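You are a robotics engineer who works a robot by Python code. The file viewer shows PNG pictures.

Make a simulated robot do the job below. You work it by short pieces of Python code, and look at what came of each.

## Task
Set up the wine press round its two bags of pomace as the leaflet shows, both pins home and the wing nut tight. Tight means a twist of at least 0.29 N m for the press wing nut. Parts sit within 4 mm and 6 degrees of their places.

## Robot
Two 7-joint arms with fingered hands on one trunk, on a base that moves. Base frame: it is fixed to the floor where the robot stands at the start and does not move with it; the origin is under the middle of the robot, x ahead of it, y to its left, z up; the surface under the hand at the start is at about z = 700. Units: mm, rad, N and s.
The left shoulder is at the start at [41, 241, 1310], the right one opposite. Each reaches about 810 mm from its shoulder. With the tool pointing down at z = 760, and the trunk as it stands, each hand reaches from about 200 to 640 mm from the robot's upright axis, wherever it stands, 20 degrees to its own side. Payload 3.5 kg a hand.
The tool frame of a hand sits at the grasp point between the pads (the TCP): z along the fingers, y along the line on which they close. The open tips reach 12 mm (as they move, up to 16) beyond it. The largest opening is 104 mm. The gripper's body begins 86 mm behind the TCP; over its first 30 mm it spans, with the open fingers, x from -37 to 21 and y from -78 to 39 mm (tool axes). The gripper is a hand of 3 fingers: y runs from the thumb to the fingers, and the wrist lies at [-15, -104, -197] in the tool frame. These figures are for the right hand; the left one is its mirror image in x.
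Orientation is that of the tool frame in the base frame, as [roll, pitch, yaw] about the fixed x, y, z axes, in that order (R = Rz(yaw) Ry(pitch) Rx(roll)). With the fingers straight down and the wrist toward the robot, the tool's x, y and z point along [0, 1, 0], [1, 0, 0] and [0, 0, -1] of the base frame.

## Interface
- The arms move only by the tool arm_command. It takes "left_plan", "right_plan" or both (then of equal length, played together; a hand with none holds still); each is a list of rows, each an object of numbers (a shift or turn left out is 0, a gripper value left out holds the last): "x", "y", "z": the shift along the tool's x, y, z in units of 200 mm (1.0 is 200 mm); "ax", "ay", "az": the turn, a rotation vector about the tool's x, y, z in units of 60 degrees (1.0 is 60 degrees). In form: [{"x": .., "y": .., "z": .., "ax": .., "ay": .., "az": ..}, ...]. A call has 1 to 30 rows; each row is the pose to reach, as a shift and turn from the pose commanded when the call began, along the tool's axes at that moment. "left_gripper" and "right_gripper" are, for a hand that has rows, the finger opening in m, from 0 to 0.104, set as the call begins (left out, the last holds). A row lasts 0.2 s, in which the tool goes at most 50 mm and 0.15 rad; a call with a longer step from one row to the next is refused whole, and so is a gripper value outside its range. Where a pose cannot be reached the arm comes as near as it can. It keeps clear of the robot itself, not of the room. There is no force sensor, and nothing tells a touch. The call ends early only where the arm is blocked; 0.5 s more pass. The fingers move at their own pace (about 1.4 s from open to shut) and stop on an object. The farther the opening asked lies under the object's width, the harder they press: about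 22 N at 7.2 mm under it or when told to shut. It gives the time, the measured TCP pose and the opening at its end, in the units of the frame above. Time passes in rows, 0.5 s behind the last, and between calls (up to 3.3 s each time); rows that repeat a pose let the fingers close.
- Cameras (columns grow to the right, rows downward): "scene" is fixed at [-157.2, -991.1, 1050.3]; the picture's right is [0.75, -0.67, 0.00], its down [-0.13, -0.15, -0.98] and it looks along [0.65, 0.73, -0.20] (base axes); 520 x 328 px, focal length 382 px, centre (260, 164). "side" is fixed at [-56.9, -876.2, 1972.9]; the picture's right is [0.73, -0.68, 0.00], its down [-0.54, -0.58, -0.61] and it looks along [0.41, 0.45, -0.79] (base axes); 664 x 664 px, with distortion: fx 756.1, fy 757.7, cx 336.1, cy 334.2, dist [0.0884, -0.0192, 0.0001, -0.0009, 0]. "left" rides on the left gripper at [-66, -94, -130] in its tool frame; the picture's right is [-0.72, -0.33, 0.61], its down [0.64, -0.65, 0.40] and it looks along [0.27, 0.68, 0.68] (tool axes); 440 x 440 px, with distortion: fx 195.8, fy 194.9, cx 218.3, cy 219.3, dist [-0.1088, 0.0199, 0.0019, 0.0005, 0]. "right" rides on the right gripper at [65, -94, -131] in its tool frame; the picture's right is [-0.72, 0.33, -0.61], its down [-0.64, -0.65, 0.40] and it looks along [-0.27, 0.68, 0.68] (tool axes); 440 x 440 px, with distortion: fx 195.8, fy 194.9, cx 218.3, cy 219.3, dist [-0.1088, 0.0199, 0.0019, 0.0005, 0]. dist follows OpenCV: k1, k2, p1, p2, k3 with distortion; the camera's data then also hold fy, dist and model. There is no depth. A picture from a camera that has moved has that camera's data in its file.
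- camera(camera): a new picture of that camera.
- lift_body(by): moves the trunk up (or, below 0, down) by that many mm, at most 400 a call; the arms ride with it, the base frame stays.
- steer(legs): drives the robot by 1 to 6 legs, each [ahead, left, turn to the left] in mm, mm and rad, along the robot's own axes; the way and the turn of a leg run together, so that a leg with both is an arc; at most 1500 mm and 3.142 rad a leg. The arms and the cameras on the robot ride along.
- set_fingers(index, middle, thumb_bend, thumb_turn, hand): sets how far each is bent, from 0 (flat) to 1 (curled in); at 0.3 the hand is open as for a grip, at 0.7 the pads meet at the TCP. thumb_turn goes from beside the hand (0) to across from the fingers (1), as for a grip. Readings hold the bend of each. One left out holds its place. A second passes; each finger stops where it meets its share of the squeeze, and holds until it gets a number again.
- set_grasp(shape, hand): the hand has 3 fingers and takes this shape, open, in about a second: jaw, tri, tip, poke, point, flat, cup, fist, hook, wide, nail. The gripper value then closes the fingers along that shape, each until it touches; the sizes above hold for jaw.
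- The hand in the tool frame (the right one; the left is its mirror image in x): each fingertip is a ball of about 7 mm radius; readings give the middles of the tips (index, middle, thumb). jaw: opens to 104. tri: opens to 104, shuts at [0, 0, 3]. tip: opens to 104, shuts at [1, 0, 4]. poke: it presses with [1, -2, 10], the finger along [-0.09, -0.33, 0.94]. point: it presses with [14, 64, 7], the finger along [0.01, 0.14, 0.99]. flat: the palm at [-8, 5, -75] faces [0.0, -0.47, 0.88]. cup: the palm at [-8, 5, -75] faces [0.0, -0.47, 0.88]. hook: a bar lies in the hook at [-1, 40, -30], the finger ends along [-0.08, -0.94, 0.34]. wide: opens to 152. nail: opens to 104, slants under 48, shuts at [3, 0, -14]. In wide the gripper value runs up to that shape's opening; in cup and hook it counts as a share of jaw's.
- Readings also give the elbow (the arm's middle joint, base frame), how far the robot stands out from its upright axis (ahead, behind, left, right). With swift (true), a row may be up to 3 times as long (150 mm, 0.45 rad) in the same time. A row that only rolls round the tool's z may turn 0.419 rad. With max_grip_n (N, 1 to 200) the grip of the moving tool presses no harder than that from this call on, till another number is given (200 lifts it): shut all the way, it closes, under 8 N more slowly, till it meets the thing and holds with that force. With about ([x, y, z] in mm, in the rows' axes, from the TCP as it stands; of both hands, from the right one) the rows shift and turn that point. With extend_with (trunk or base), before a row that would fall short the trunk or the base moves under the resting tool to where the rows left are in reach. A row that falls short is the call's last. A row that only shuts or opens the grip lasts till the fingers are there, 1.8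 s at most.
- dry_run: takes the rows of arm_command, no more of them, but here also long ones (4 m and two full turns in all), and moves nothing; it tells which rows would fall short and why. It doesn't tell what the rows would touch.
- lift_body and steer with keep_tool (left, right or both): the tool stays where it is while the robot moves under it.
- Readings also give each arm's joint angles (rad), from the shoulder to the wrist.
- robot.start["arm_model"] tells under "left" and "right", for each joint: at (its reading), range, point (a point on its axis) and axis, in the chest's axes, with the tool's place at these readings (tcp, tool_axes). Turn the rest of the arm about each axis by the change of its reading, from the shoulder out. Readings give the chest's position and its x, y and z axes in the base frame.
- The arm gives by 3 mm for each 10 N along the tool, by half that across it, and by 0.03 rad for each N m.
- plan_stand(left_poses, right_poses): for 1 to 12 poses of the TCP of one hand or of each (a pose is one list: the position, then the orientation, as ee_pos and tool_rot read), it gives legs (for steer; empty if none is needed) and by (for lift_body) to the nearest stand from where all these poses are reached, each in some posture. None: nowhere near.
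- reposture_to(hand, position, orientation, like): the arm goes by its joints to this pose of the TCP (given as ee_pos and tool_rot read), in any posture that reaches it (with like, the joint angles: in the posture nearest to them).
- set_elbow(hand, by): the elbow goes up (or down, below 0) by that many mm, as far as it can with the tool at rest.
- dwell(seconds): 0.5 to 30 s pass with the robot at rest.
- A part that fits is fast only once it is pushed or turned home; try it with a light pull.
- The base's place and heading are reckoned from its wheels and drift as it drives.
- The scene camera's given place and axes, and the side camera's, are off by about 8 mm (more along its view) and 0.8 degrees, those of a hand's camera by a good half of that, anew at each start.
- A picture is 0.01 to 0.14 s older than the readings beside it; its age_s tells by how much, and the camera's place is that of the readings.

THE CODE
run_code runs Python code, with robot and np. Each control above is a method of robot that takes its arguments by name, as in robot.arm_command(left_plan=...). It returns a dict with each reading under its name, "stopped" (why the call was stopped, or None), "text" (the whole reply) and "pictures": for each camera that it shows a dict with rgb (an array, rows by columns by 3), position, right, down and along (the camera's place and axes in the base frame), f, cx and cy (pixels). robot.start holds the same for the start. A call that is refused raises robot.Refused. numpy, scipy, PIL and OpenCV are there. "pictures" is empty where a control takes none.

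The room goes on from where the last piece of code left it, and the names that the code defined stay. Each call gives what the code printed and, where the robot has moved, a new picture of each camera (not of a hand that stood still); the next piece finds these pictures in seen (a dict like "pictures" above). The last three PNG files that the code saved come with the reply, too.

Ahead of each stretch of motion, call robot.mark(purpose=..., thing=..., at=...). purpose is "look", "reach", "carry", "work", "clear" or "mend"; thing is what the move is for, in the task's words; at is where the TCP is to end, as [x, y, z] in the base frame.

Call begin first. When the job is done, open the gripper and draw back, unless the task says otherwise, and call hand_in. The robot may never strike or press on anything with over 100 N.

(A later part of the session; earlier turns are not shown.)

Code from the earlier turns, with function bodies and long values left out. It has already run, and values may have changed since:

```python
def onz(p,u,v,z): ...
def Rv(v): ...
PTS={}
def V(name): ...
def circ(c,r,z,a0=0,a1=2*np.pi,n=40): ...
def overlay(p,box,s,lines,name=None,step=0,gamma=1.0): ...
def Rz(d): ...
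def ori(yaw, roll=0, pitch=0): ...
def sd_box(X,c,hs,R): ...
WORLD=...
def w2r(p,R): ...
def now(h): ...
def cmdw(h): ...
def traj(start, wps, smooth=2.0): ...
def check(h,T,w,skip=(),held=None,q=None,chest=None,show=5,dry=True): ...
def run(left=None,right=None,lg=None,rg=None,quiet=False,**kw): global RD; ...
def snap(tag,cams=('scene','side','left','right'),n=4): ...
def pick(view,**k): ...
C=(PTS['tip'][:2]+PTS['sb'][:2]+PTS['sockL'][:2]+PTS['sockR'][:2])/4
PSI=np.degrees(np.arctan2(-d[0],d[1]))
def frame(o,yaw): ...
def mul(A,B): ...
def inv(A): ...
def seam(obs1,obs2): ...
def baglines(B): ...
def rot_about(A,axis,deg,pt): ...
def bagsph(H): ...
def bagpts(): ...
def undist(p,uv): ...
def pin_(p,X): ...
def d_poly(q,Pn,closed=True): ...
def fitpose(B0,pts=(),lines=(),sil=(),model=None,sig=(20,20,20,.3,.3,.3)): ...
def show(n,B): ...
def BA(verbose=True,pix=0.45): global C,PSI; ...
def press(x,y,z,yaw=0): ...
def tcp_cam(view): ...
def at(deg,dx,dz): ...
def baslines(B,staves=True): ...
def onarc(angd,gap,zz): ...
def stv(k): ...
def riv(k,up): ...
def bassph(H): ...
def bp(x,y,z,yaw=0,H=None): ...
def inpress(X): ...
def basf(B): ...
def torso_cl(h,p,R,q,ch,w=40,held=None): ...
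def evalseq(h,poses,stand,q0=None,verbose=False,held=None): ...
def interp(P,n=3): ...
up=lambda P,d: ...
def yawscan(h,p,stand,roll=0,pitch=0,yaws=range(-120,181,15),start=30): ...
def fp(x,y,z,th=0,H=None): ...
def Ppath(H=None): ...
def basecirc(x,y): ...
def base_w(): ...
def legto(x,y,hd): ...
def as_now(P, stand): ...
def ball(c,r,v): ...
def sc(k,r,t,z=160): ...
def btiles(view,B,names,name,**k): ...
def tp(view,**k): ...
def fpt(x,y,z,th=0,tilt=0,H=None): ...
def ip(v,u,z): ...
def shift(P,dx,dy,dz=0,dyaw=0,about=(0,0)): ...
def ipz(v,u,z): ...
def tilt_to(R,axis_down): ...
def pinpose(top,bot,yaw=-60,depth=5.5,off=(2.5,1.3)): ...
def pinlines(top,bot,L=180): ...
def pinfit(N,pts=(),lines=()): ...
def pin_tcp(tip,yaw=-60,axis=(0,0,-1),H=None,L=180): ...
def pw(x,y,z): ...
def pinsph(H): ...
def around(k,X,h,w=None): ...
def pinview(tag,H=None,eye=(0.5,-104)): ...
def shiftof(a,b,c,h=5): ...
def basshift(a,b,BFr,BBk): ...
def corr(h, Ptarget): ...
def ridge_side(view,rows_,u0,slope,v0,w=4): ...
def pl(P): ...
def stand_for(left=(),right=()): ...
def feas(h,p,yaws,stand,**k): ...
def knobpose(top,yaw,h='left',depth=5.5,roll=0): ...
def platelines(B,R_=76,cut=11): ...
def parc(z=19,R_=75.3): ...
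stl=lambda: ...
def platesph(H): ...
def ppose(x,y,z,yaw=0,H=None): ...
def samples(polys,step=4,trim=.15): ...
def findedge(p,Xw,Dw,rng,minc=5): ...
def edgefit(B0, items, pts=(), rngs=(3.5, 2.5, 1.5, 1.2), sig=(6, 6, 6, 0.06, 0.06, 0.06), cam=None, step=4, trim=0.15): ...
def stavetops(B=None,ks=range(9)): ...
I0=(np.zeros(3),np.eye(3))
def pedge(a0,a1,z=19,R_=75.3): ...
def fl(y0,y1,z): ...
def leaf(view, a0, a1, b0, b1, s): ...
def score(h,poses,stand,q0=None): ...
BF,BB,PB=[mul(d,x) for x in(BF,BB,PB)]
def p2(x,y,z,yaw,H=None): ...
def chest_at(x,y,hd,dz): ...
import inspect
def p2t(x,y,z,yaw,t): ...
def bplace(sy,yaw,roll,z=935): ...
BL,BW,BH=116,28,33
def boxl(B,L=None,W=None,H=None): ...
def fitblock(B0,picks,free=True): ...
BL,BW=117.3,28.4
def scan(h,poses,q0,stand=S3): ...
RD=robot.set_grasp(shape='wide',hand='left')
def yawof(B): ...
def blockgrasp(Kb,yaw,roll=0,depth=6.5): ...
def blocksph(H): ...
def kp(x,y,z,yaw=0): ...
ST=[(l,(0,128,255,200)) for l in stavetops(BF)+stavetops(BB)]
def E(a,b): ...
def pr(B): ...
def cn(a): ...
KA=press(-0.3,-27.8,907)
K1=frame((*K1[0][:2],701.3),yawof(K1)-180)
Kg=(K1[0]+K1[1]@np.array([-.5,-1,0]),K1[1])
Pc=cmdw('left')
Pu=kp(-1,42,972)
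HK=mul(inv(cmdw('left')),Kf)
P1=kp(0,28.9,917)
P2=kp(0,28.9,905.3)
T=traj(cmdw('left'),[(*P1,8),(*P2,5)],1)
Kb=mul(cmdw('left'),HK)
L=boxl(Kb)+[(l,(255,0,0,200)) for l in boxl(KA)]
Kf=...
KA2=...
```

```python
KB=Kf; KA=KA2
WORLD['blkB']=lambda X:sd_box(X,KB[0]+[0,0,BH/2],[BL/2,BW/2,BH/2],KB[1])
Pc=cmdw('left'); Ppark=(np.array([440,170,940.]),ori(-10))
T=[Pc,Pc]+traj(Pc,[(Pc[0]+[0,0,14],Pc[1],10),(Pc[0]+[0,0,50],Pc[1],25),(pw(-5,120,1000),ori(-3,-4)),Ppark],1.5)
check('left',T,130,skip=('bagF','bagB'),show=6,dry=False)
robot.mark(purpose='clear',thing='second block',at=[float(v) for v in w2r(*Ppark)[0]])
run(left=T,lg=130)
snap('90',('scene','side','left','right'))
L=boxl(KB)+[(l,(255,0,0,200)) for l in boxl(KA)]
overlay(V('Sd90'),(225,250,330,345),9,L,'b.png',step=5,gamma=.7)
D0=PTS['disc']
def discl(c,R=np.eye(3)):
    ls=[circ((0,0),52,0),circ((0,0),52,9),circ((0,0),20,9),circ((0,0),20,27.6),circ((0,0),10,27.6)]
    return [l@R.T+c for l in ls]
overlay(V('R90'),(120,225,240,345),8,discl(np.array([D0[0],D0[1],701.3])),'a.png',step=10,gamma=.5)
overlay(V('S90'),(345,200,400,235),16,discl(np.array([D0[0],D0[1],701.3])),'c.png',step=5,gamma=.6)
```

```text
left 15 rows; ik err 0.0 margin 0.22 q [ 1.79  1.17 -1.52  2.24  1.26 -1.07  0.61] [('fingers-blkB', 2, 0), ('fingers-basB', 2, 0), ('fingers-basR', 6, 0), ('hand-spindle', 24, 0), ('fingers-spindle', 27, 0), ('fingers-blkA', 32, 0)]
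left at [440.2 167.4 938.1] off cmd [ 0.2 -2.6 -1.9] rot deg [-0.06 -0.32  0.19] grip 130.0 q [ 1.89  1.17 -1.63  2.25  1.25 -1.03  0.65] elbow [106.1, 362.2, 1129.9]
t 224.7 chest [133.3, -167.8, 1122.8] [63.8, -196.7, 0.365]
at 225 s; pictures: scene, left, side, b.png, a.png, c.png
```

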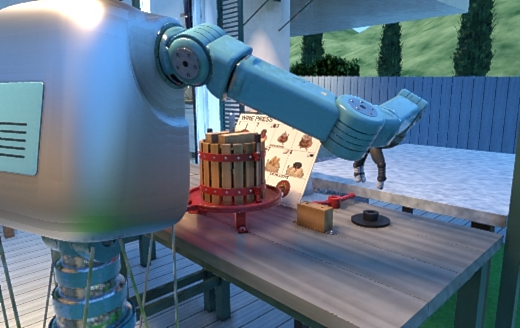

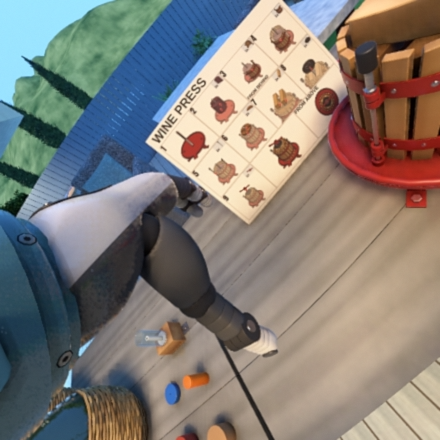

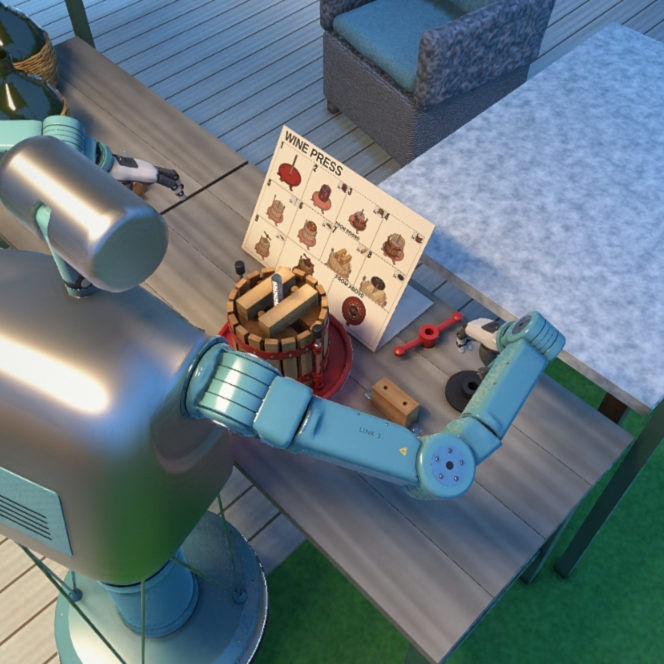

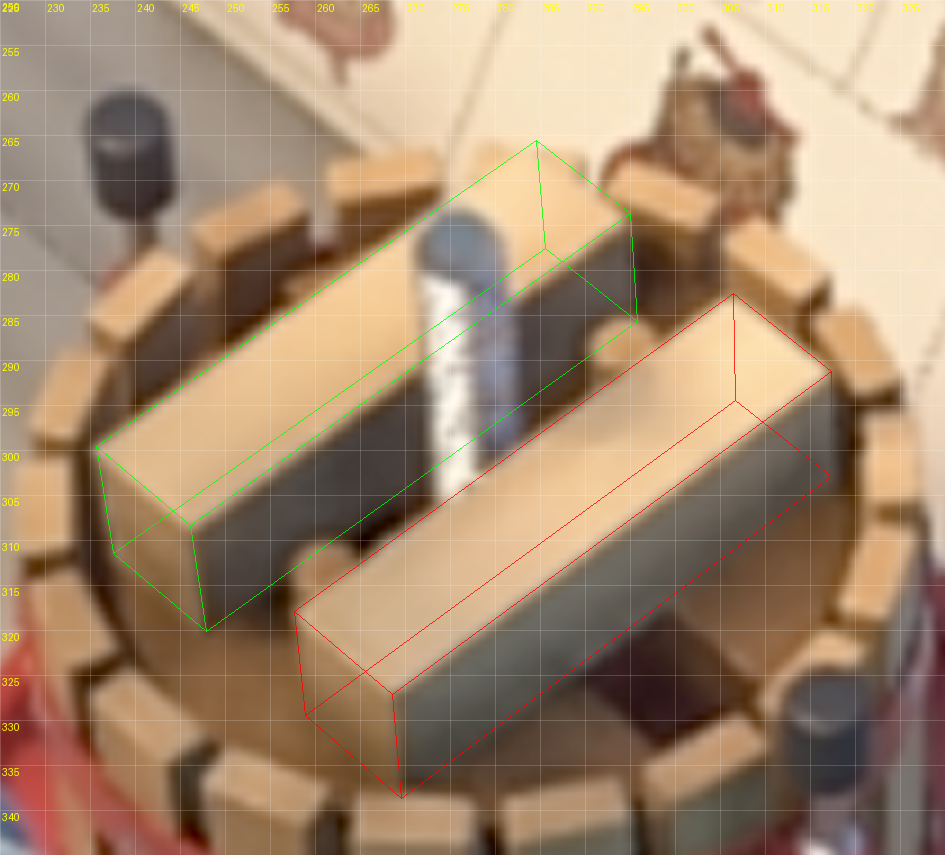

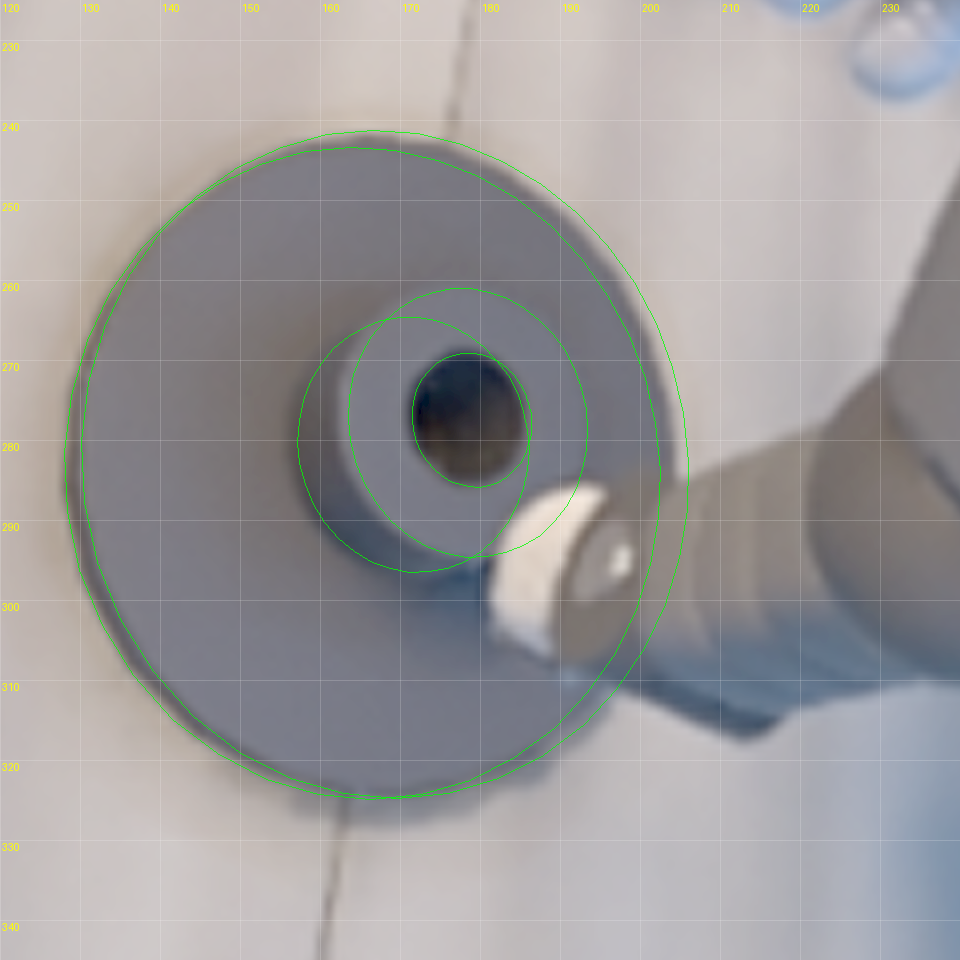

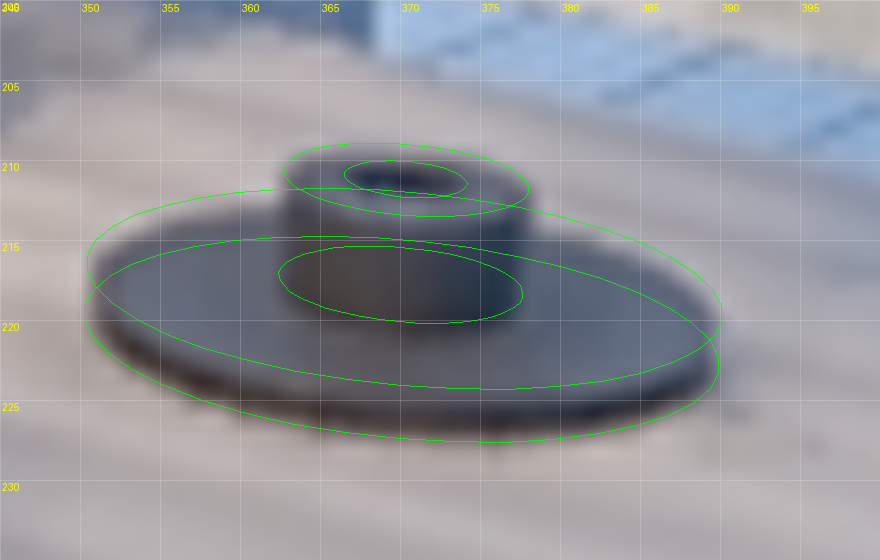

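```python
def discl(c,R=np.eye(3)):
    ls=[circ((0,0),51.3,0),circ((0,0),51.3,6),circ((0,0),20,6),circ((0,0),20,27),circ((0,0),10,27)]
    return [l@R.T+c for l in ls]
DB=(np.array([D0[0],D0[1],701.3]),np.eye(3))
a=np.radians(np.arange(0,361,15)); 
def arc(r,z,a0,a1,n=None): t=np.radians(np.linspace(a0,a1,n or max(3,int(abs(a1-a0)/10)))); return np.stack([r*np.cos(t),r*np.sin(t),0*t+z],1)
hole=ipz('R90',(178.6,277.2),728.3); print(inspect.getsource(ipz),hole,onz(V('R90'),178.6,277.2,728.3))
hc=onz(V('R90'),178.6,277.2,728.3); DB=(np.array([hc[0],hc[1],701.3]),np.eye(3))
R=ori(70); G=(DB[0]+[0,0,17.5]-R@np.array([-1.7,0,3.5]),R)
off=now('right')[0]-cmdw('right')[0]; print(G[0],off)
Gc=(G[0]-off*[.5,.5,1],R)
robot.mark(purpose='reach',thing='pressure disc',at=[float(v) for v in w2r(*G)[0]])
T=traj(cmdw('right'),[(Gc[0]+[0,0,35],R,25),(*Gc,13)],1)
run(right=T)
snap('91',('scene','right'))
print(RD['right_fingertips'])
overlay(V('R91'),(130,170,330,370),5,discl(*DB),'a.png',step=10,gamma=.5)
overlay(V('S91'),(345,195,400,235),16,discl(*DB),'c.png',step=5,gamma=.6)
```

```text
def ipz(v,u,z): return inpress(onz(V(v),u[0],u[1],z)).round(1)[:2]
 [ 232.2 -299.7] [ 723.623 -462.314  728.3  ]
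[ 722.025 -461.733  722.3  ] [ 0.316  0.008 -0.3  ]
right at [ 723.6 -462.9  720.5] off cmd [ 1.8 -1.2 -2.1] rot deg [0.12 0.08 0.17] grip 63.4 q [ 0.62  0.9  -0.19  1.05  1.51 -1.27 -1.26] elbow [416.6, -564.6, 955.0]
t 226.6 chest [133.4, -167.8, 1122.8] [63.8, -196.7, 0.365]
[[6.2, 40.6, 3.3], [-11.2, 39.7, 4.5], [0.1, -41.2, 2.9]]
at 227 s; pictures: scene, right, side, a.png, c.png
```

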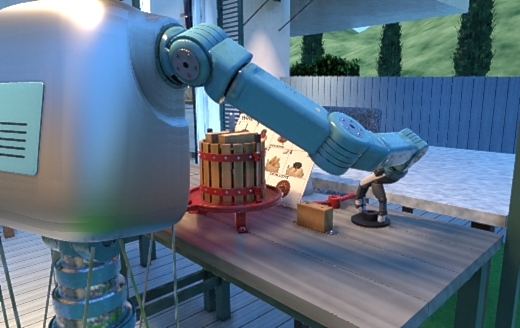

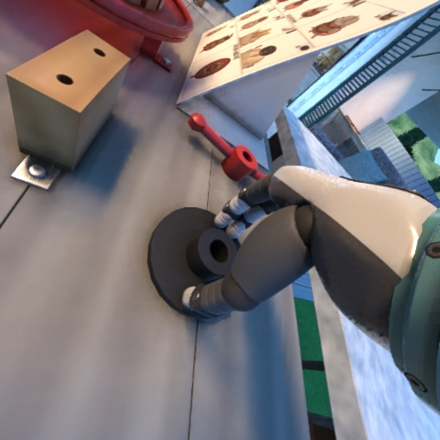

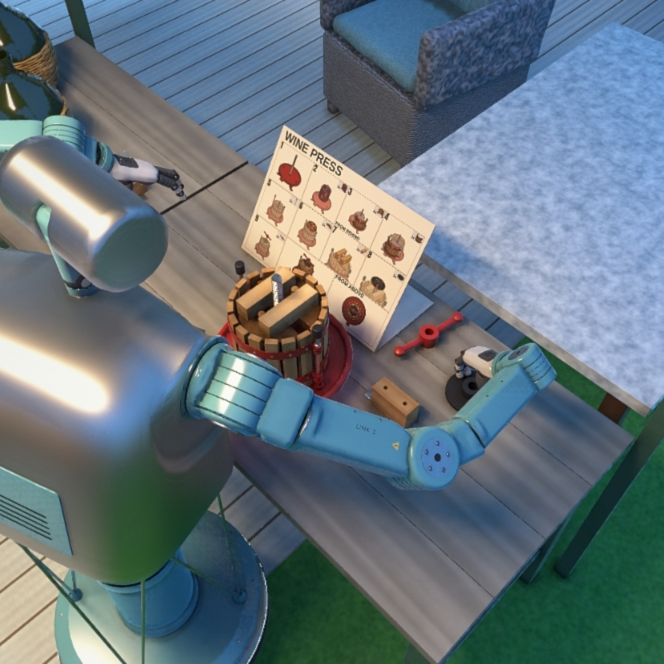

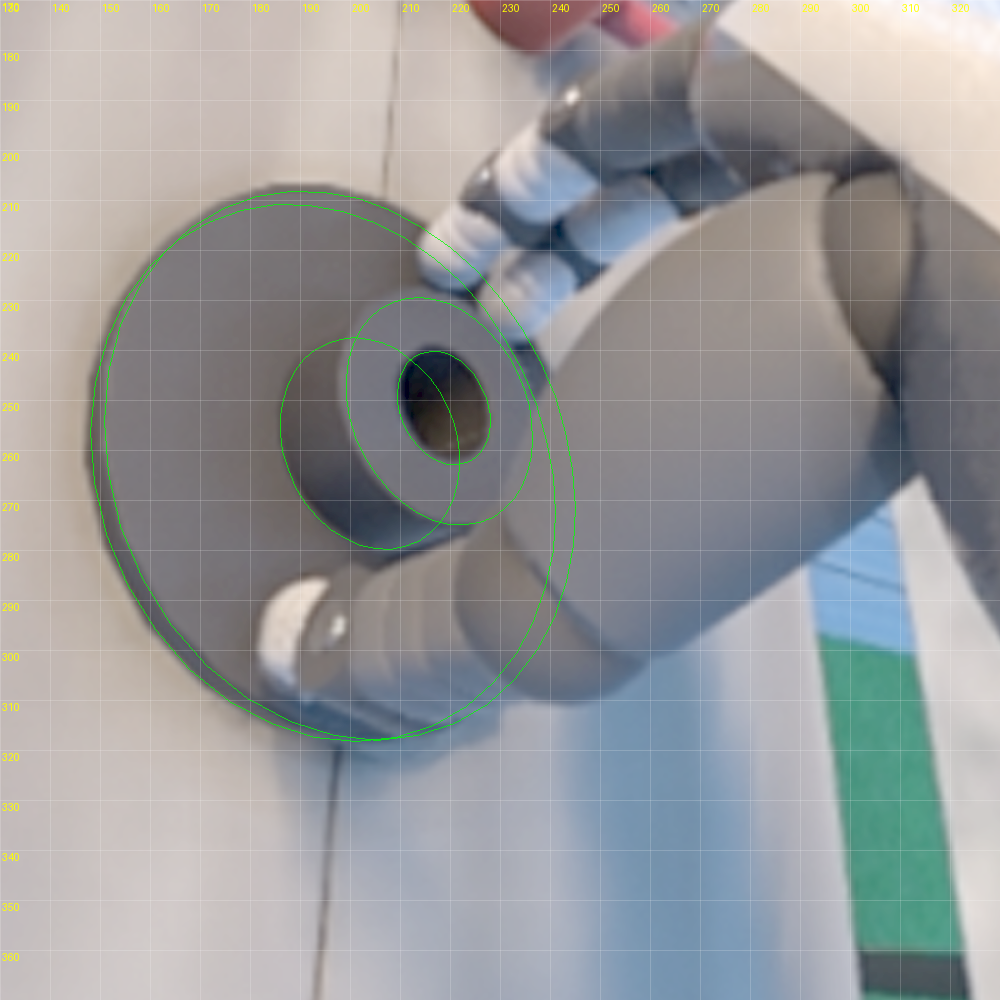

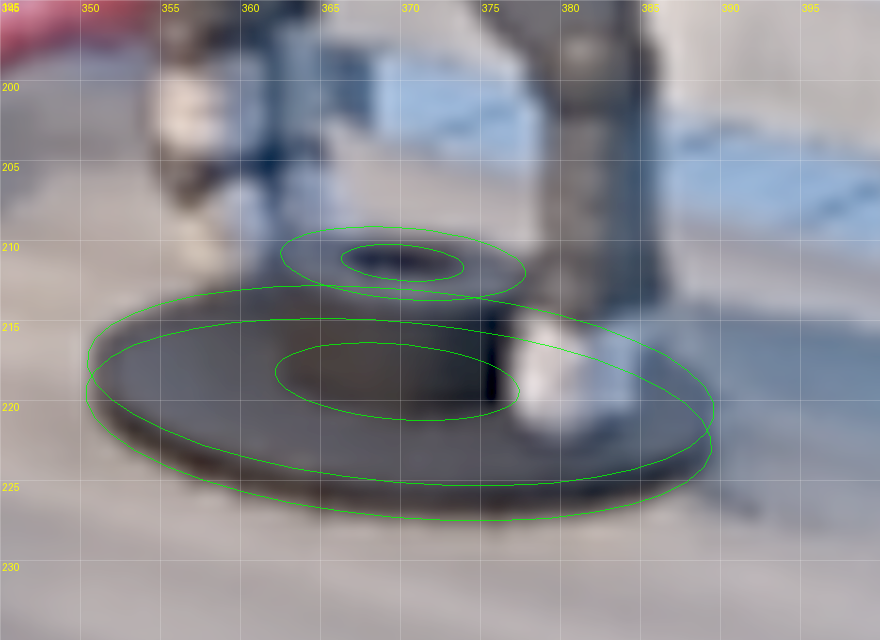

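```python
Pc=cmdw('right'); Pc=(Pc[0]+Pc[1]@np.array([1.5,0,0])+[0,0,.7],Pc[1])
run(right=[Pc],rg=25,max_grip_n=200)
print(RD['right_fingertips'])
snap('92',('right',))
robot.mark(purpose='carry',thing='pressure disc',at=[float(v) for v in w2r(pw(0,0,962),np.eye(3))[0]])
HD=mul(inv(now('right')),DB)
run(right=traj(Pc,[(Pc[0]+[0,0,12],Pc[1],10),(Pc[0]+[-6,0,55],Pc[1],25)],1))
print(RD['right_fingertips'])
snap('93',('scene','side','right'))
Db=mul(now('right'),HD)
overlay(V('R92'),(130,170,330,370),5,discl(*DB),'a.png',step=10,gamma=.5)
overlay(V('R93'),(130,170,330,370),5,discl(*Db),'b.png',step=10,gamma=.5)
overlay(V('S93'),around('S93',Db[0]+[0,0,15],20,30),16,discl(*Db),'c.png',step=5,gamma=.6)
```

```text
right at [ 722.8 -461.5  722.2] off cmd [ 2.4 -0.3 -1.1] rot deg [0.12 0.08 0.06] grip 42.2 q [ 0.61  0.9  -0.19  1.07  1.51 -1.26 -1.25] elbow [416.3, -568.9, 953.7]
t 227.2 chest [133.4, -167.7, 1122.8] [63.8, -196.7, 0.365]
[[5.6, 26.2, 4.0], [-11.1, 26.7, 4.5], [0.2, -27.0, 3.0]]
right at [ 714.3 -461.1  778.4] off cmd [-0.1  0.2  0.1] rot deg [0.01 0.12 0.06] grip 33.4 q [ 0.56  1.   -0.14  1.26  1.54 -1.32 -1.09] elbow [407.3, -590.9, 971.4]
t 228.4 chest [133.0, -167.0, 1121.7] [63.8, -196.7, 0.365]
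[[5.9, 23.1, 4.0], [-11.1, 24.6, 3.2], [0.1, -25.2, 3.0]]
at 228 s; pictures: scene, right, side, a.png, b.png, c.png
```

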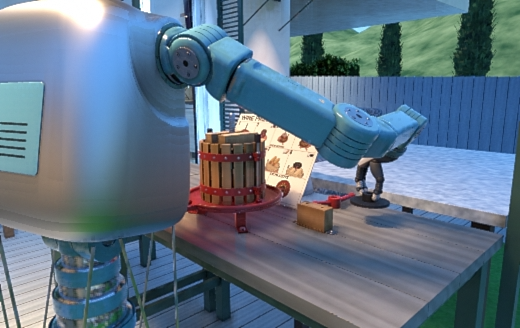

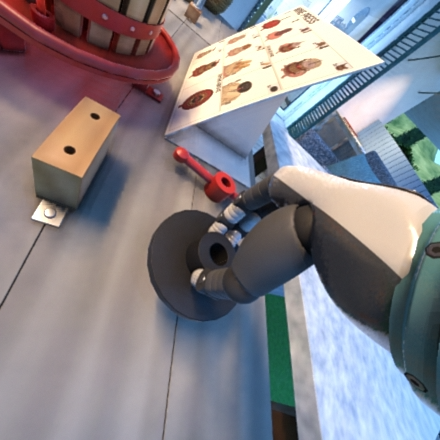

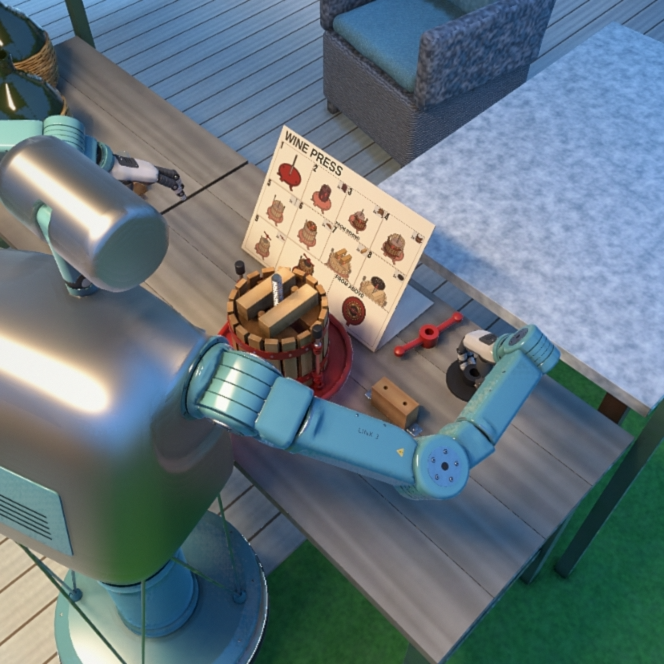

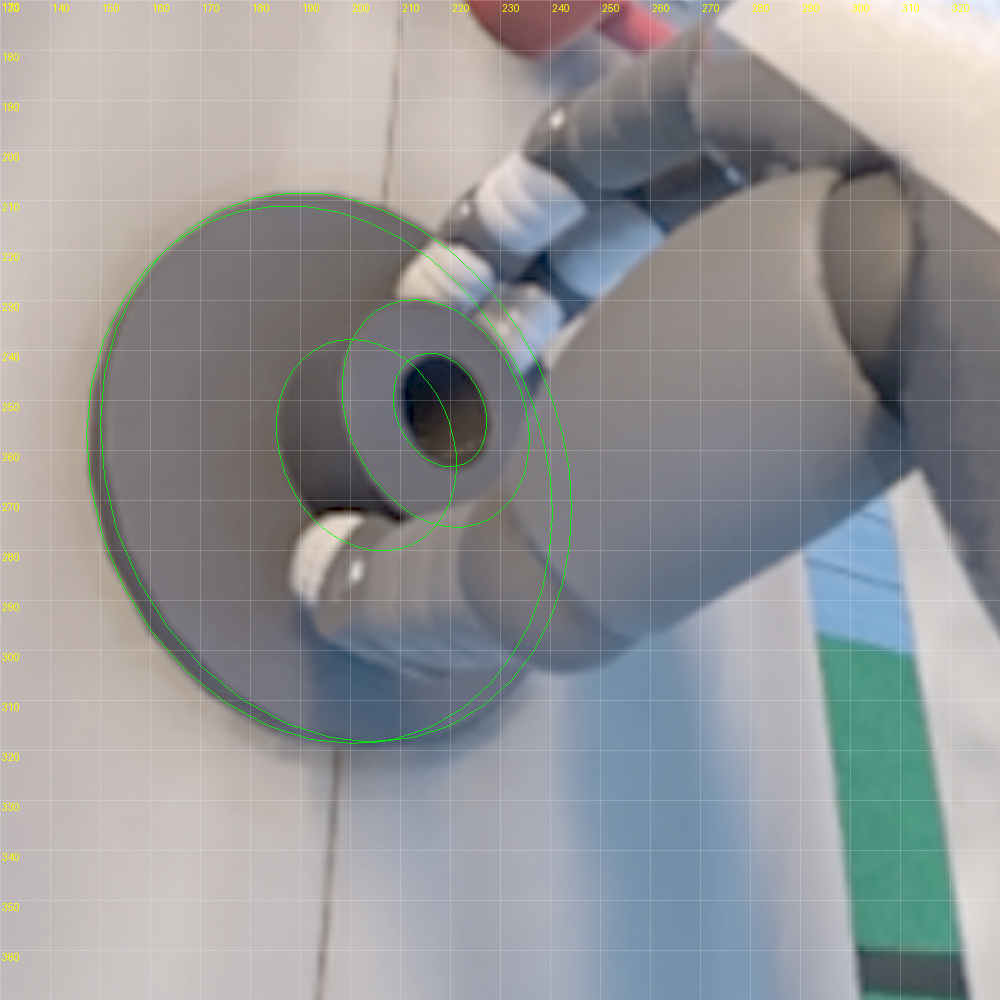

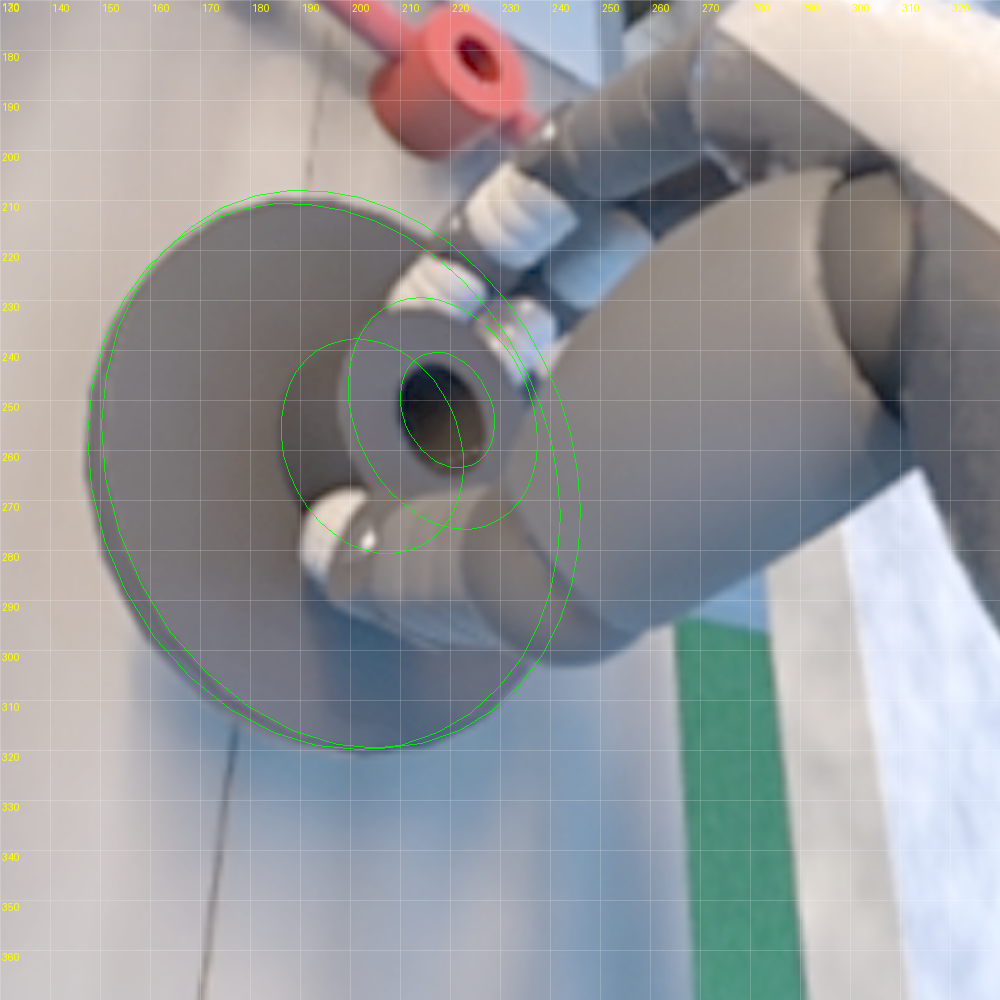

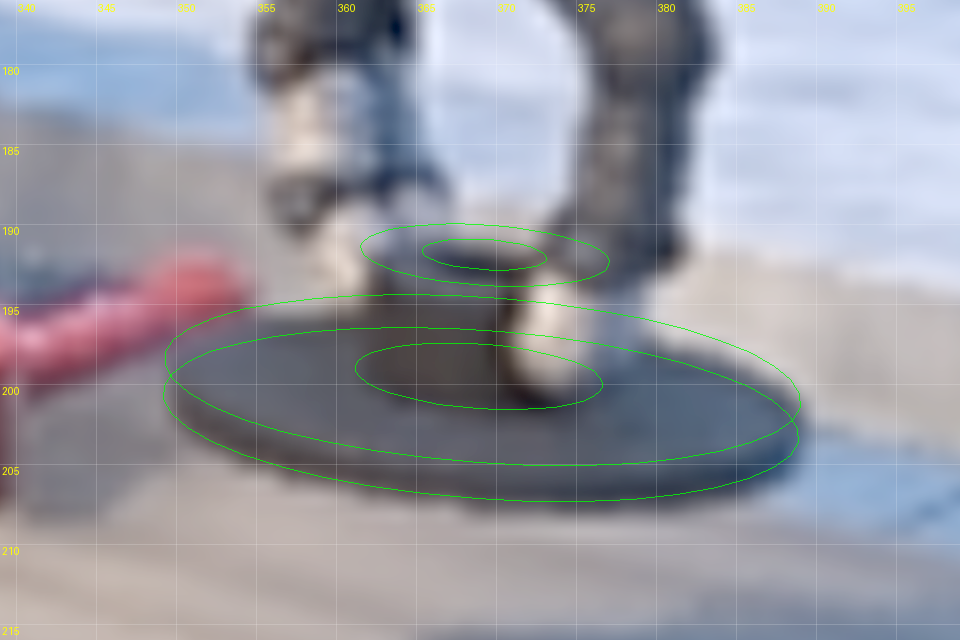

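```python
def discsph(H):
    o=np.r_[arc(46,3,0,345,24),arc(25,3,0,330,12)]
    return np.c_[o@H[1].T+H[0],np.full(len(o),5.)]
HD=(HD[0]+[0,-1,1.5],HD[1])
def dp(x,y,z,yaw,H=None):
    H=HD if H is None else H
    R=ori(yaw); Q=R@H[1]; # level the disc
    ax_=np.cross(Q[:,2],[0,0,1.]); R=Rv(ax_)@R
    return pw(x,y,z)-R@H[0],R
P1=dp(0,0,1004,110)
T=traj(cmdw('right'),[(np.array([655,-420,930]),ori(82)),(np.array([545,-270,1040]),ori(102)),(P1[0]+[6,-10,14],P1[1],30),(*P1,14)],2)
check('right',T,36,skip=('bagF','bagB'),held=discsph(HD),show=6,dry=False)
run(right=T)
print(RD['right_fingertips'])
snap('94',('scene','side','right','left'))
Db=mul(now('right'),HD); print(inpress(Db[0]))
SP=[(circ(C,9,989),(255,0,0,200)),(circ(C,6.25,993.2),(255,0,0,200)),(np.array([[C[0],C[1],940],[C[0],C[1],993.2]]),(255,0,0,200))]
overlay(V('R94'),(130,170,330,370),5,discl(*Db)+SP+ST,'a.png',step=10,gamma=.5)
overlay(V('Sd94'),around('Sd94',Db[0],45),10,discl(*Db)+SP,'b.png',step=5,gamma=.5)
overlay(V('S94'),around('S94',Db[0],22,32),16,discl(*Db)+SP,'c.png',step=5,gamma=.6)
```

```text
right 17 rows; ik err 0.0 margin 0.37 q [ 1.54  0.84 -0.89  2.13  1.88 -1.46 -0.24] [('held-spindle', 16, 16), ('fingers-spindle', 27, 16), ('held-blkB', 60, 16), ('held-blkA', 61, 16), ('held-pinR', 61, 9), ('held-table', 63, 0)]
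right at [ 484.5 -168.7 1026.9] off cmd [ 3.  -0.4  0.5] rot deg [-0.18  0.12 -0.57] grip 31.4 q [ 1.33  0.66 -0.6   2.12  1.76 -1.7  -0.18] elbow [517.7, -461.7, 1034.1]
t 232.4 chest [134.0, -168.7, 1121.0] [63.8, -196.7, 0.365]
[[5.9, 23.1, 4.0], [-10.2, 25.1, 4.6], [-1.4, -24.7, 3.0]]
[   2.948   -0.576 1004.499]
at 232 s; pictures: scene, right, side, a.png, b.png, c.png
```

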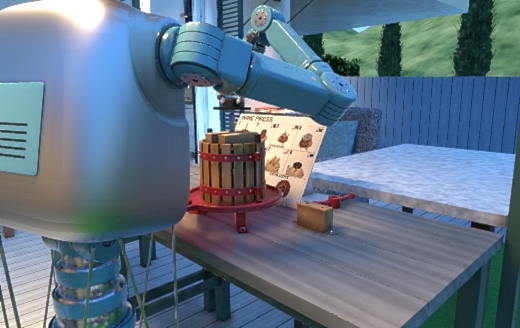

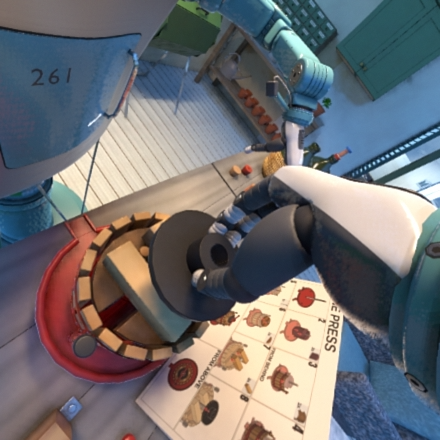

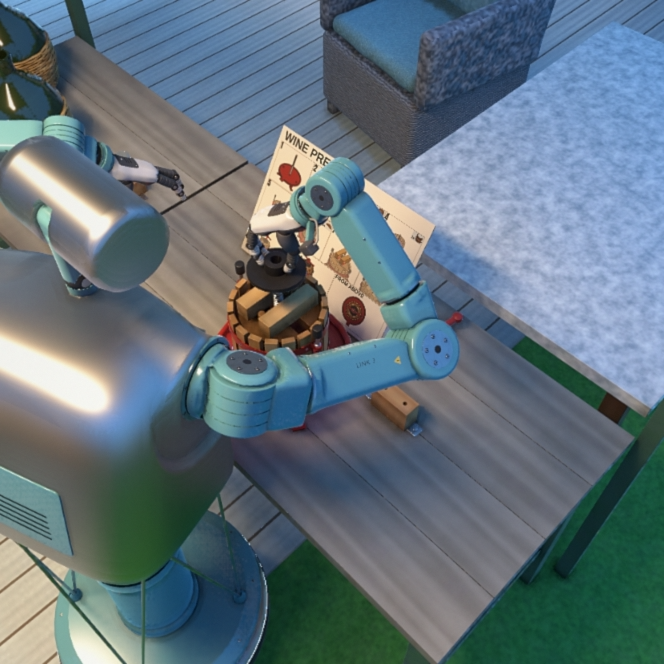

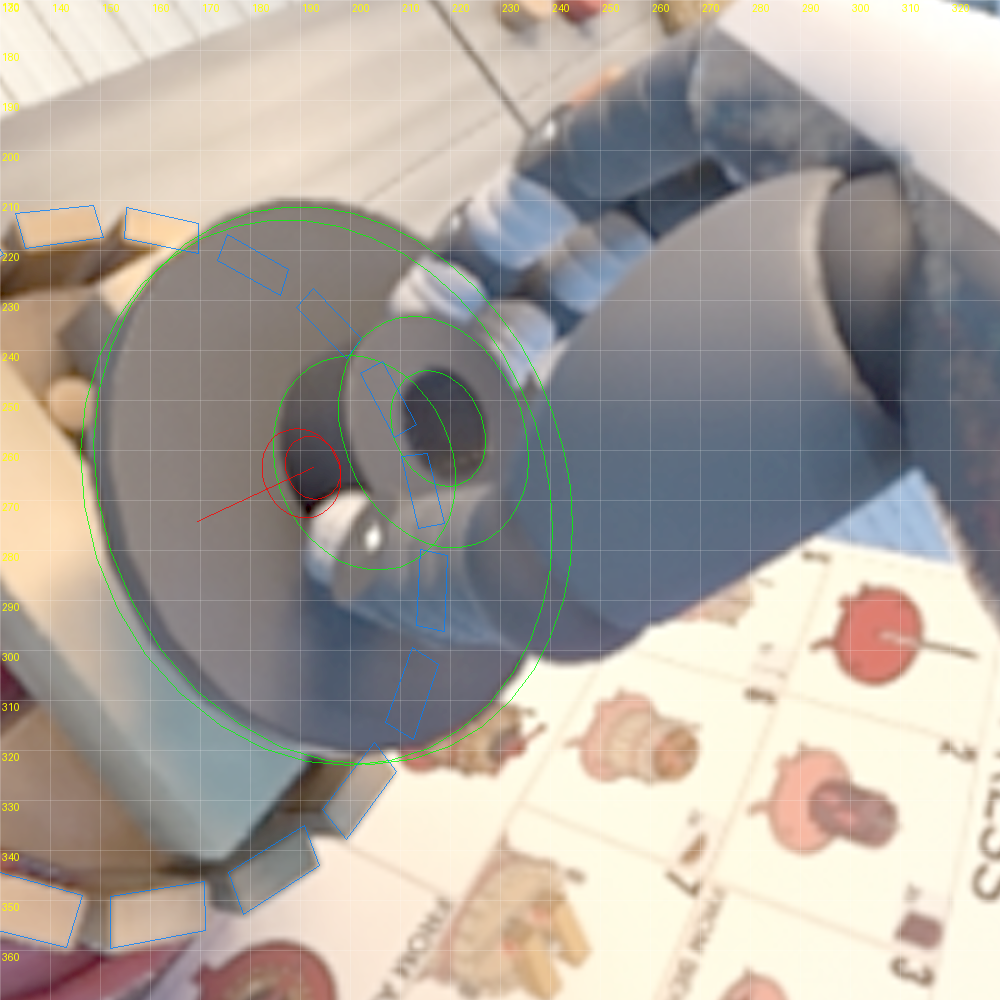

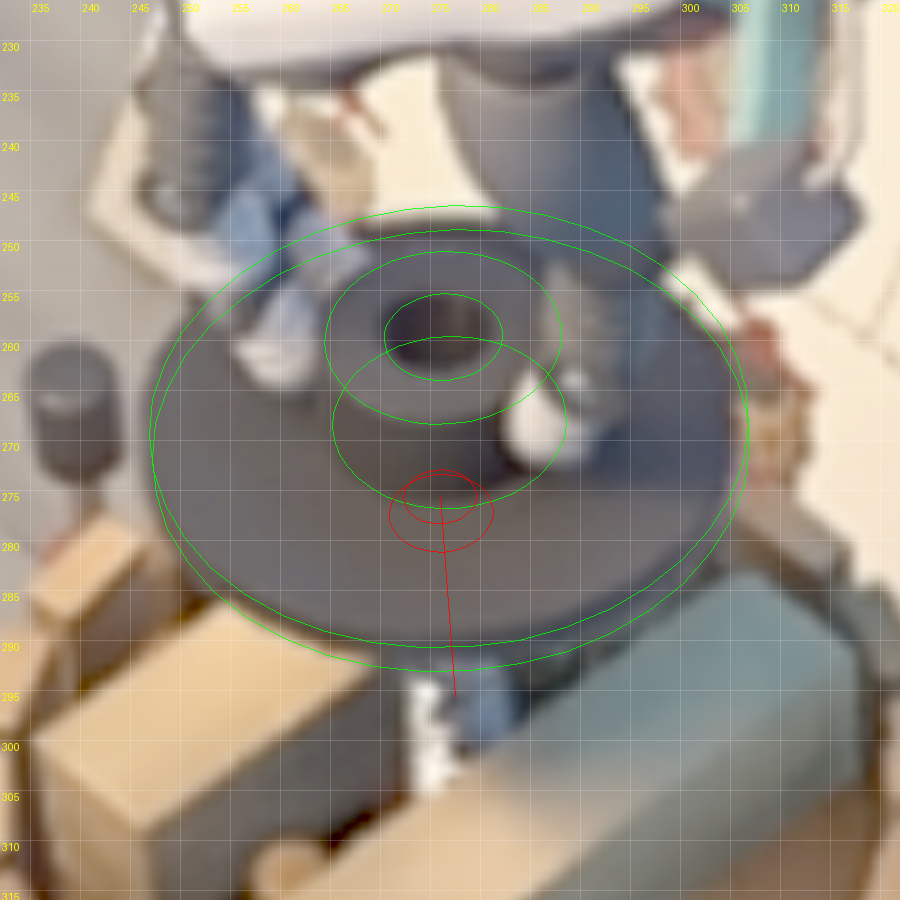

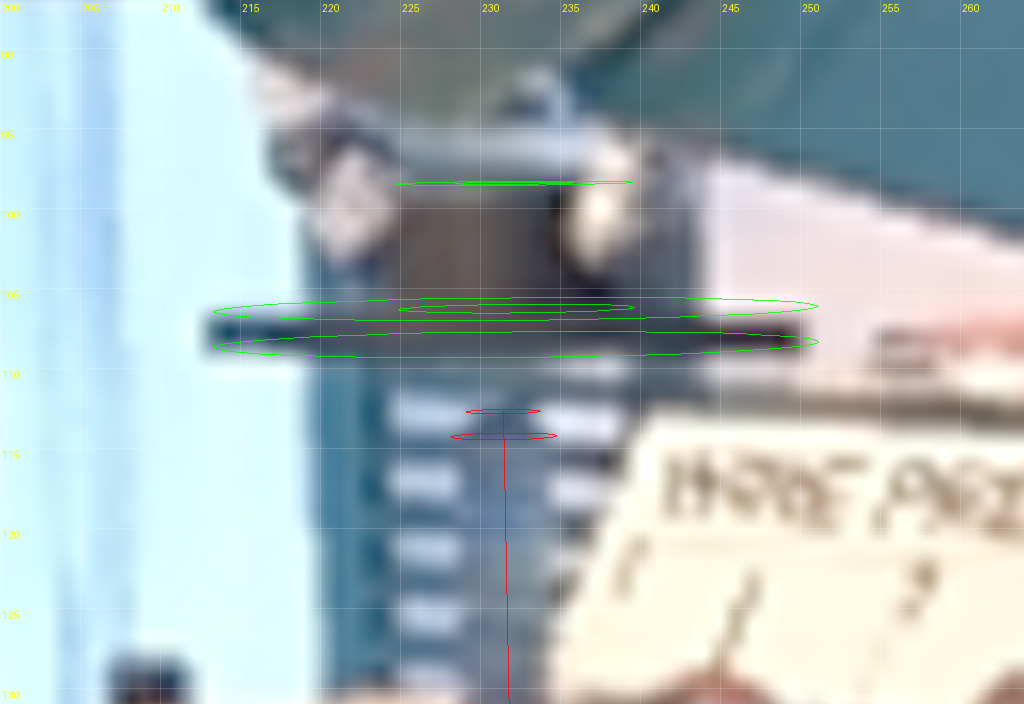

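```python
edgefit(I0,[('R94',stavetops(BF,range(4,9))+stavetops(BB,range(0,4)))],cam='R94',sig=(3,3,3,.01,.01,.01))
def visarc(view,B,r,z,side,half=70):
    c=V(view)['position']; d=B[1].T@(c-B[0]); a=np.degrees(np.arctan2(d[1],d[0]))+(180 if side<0 else 0); return arc(r,z,a-half,a+half,25)
Df=edgefit(Db,[('R94',[visarc('R94',Db,51.3,0,1,85),arc(10,27,0,360,37)]),('Sd94',[visarc('Sd94',Db,51.3,0,1,95),arc(10,27,0,360,37)])],pts=[('S94',(0,0,3),(231.5,107.6))],sig=(4,4,3,.03,.03,.001),rngs=(3,2,1.5,1.2),trim=.02)
pr(Df)
overlay(V('R94'),(130,170,330,370),5,discl(*Df)+SP+ST,'a.png',step=10,gamma=.5)
overlay(V('Sd94'),around('Sd94',Db[0],45),10,discl(*Df)+SP,'b.png',step=5,gamma=.5)
overlay(V('S94'),around('S94',Db[0],22,32),16,discl(*Df)+SP,'c.png',step=5,gamma=.6)
```

```text
edgefit n 72 med 0.2 x [-0.2 -0.8 -0.4] [0.37 0.12 0.01]
edgefit n 114 med 0.26 x [-1.6  0.6 -0.8] [-1.52  3.93  0.  ]
[   1.3    0.1 1003.7] [ 1.3  4.2 37.8]
at 232 s; pictures: a.png, b.png, c.png
```

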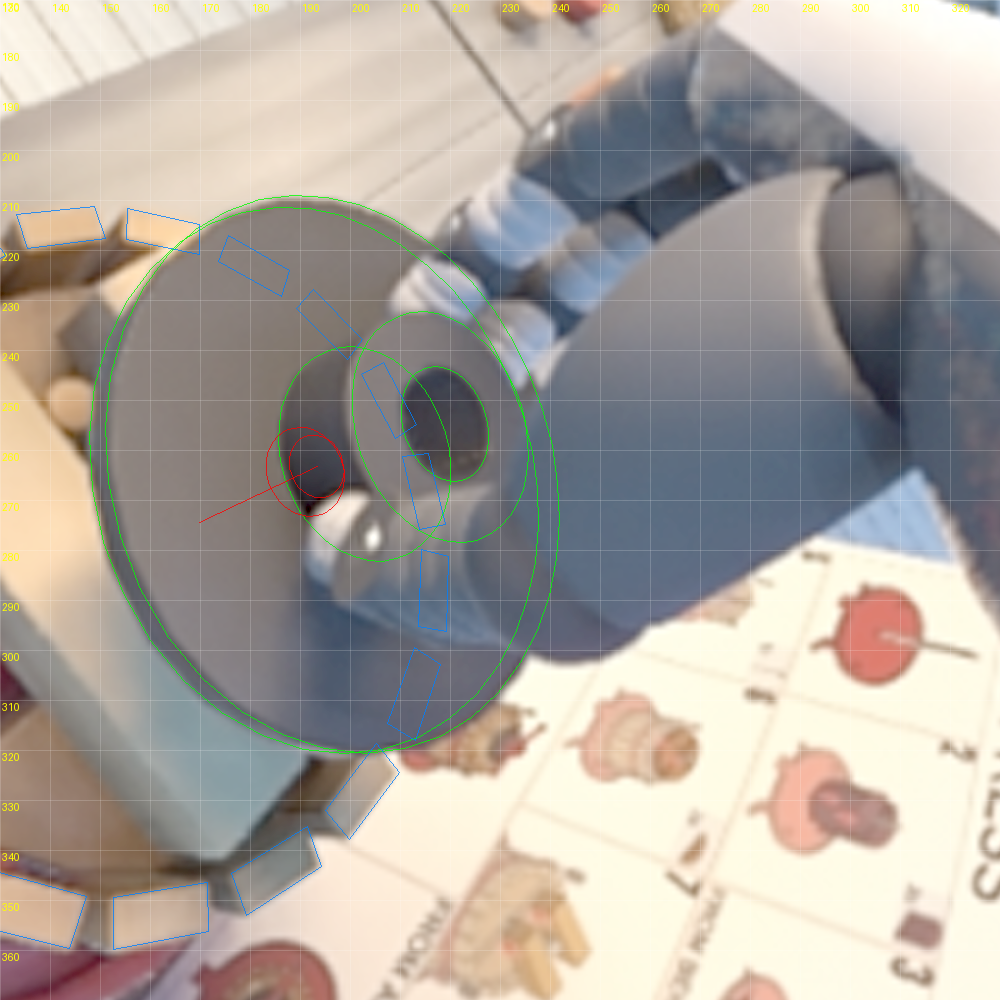

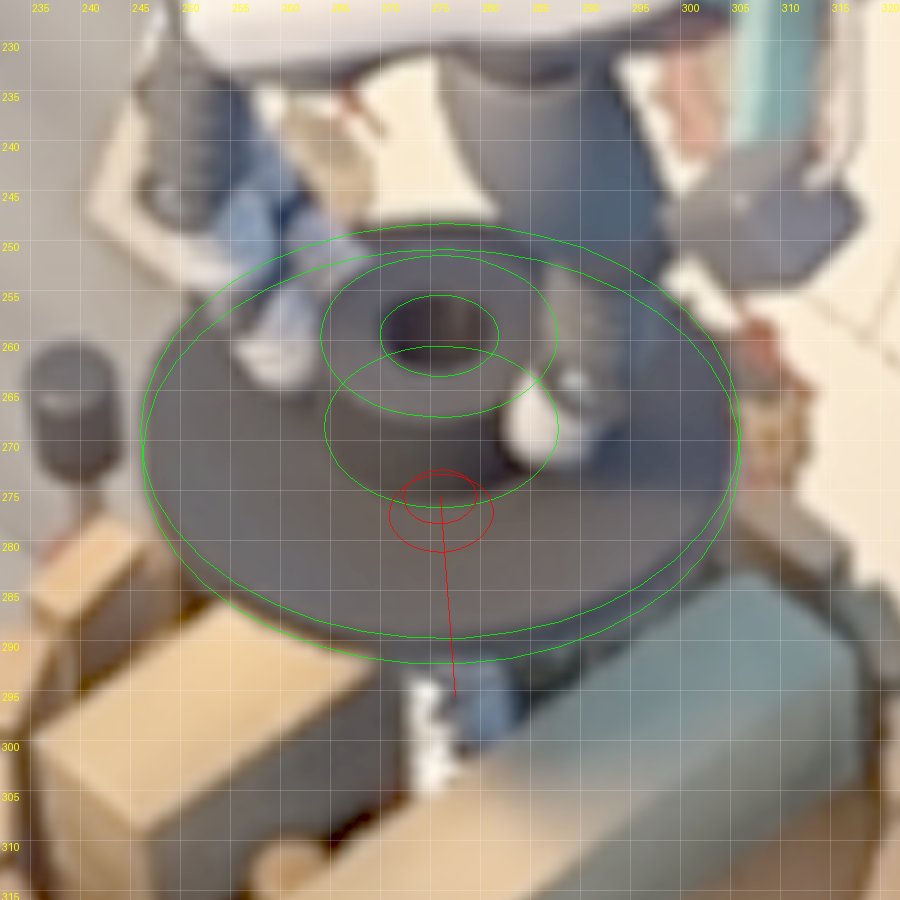

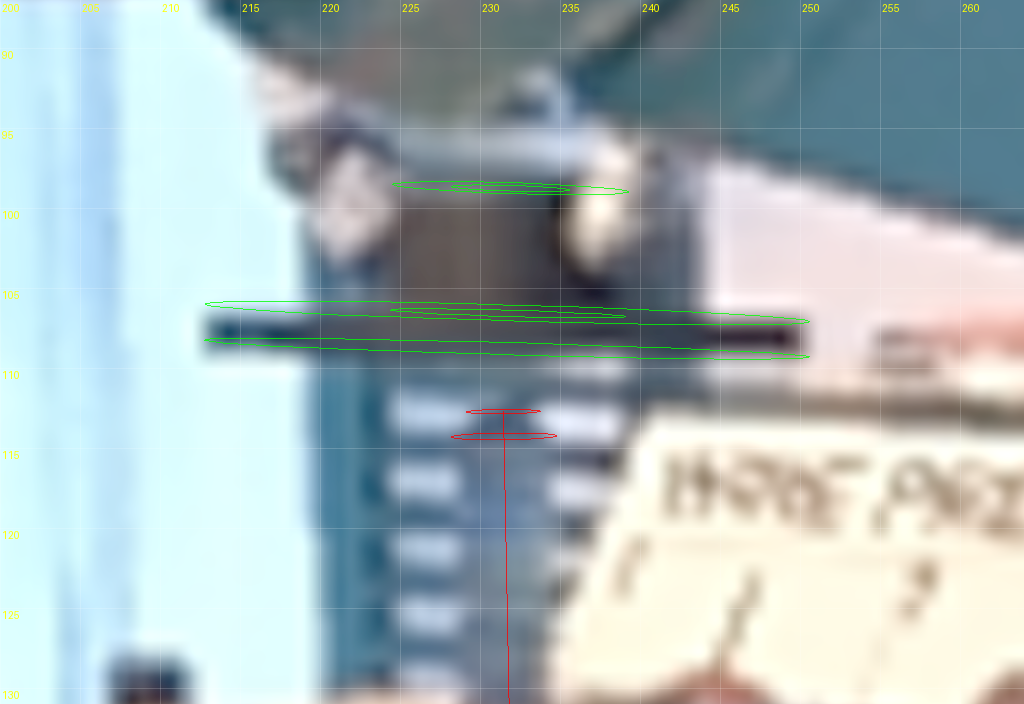

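```python
cs=V('S94')['right']; sx=Db[1].T@cs; sx[2]=0; sx/=np.linalg.norm(sx)
for Rr in (50,50.6,51.3):
    Df=edgefit(Db,[('R94',[visarc('R94',Db,Rr,0,1,85),arc(10,27,0,360,37)]),('Sd94',[visarc('Sd94',Db,Rr,0,1,95),arc(10,27,0,360,37)])],pts=[('S94',sx*Rr+[0,0,3],(250.2,107.8)),('S94',-sx*Rr+[0,0,3],(212.9,107.5))],sig=(4,4,3,.015,.015,.001),rngs=(3,2,1.5,1.2),trim=.02)
    print(Rr,inpress(Df[0]).round(1),'axis',(Rz(-PSI)@Df[1][:,2]).round(3))
```

```text
edgefit n 112 med 0.3 x [-2.2 -0.9  0.4] [-2.33  4.2   0.  ]
50 [   0.8   -1.4 1004.9] axis [0.077 0.042 0.996]
edgefit n 118 med 0.35 x [-1.9 -0.3 -0.1] [-1.96  3.79  0.  ]
50.6 [   1.1   -0.8 1004.4] axis [0.069 0.035 0.997]
edgefit n 118 med 0.3 x [-1.4  0.3 -0.8] [-2.05  3.28  0.  ]
51.3 [   1.6   -0.2 1003.7] axis [0.06  0.037 0.997]
at 232 s; pictures: none, as the robot has not moved
```

```python
ax=Rz(PSI)@np.array([.055,.03,1]); ax/=np.linalg.norm(ax)
Df=(pw(1.2,-.5,1004),Rv(np.cross([0,0,1.],ax)))
HD=mul(inv(cmdw('right')),Df)
P1=dp(0,0,999,110);P2=dp(0,0,980,110)
T=traj(cmdw('right'),[(*P1,4,.03),(*P2,5)],1)
run(right=T)
print(RD['right_fingertips'])
snap('95',('scene','side','right'))
Db=mul(cmdw('right'),HD)
overlay(V('R95'),(130,170,330,370),5,discl(*Db)+SP+ST,'a.png',step=10,gamma=.5)
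overlay(V('Sd95'),around('Sd95',Db[0],45),10,discl(*Db)+SP,'b.png',step=5,gamma=.5)
overlay(V('S95'),around('S95',Db[0],22,32),16,discl(*Db)+SP,'c.png',step=5,gamma=.6)
```

```text
right at [ 482.4 -168.3 1001.4] off cmd [ 3.3  0.2 -0.9] rot deg [-0.18  0.15  0.08] grip 31.0 q [ 1.24  0.71 -0.59  2.21  1.68 -1.63 -0.23] elbow [505.8, -475.5, 1015.9]
t 234.1 chest [133.6, -168.8, 1121.1] [63.7, -196.7, 0.365]
[[5.9, 23.1, 4.0], [-11.1, 23.7, 4.0], [-0.2, -25.1, 3.1]]
at 234 s; pictures: scene, right, side, a.png, b.png, c.png
```

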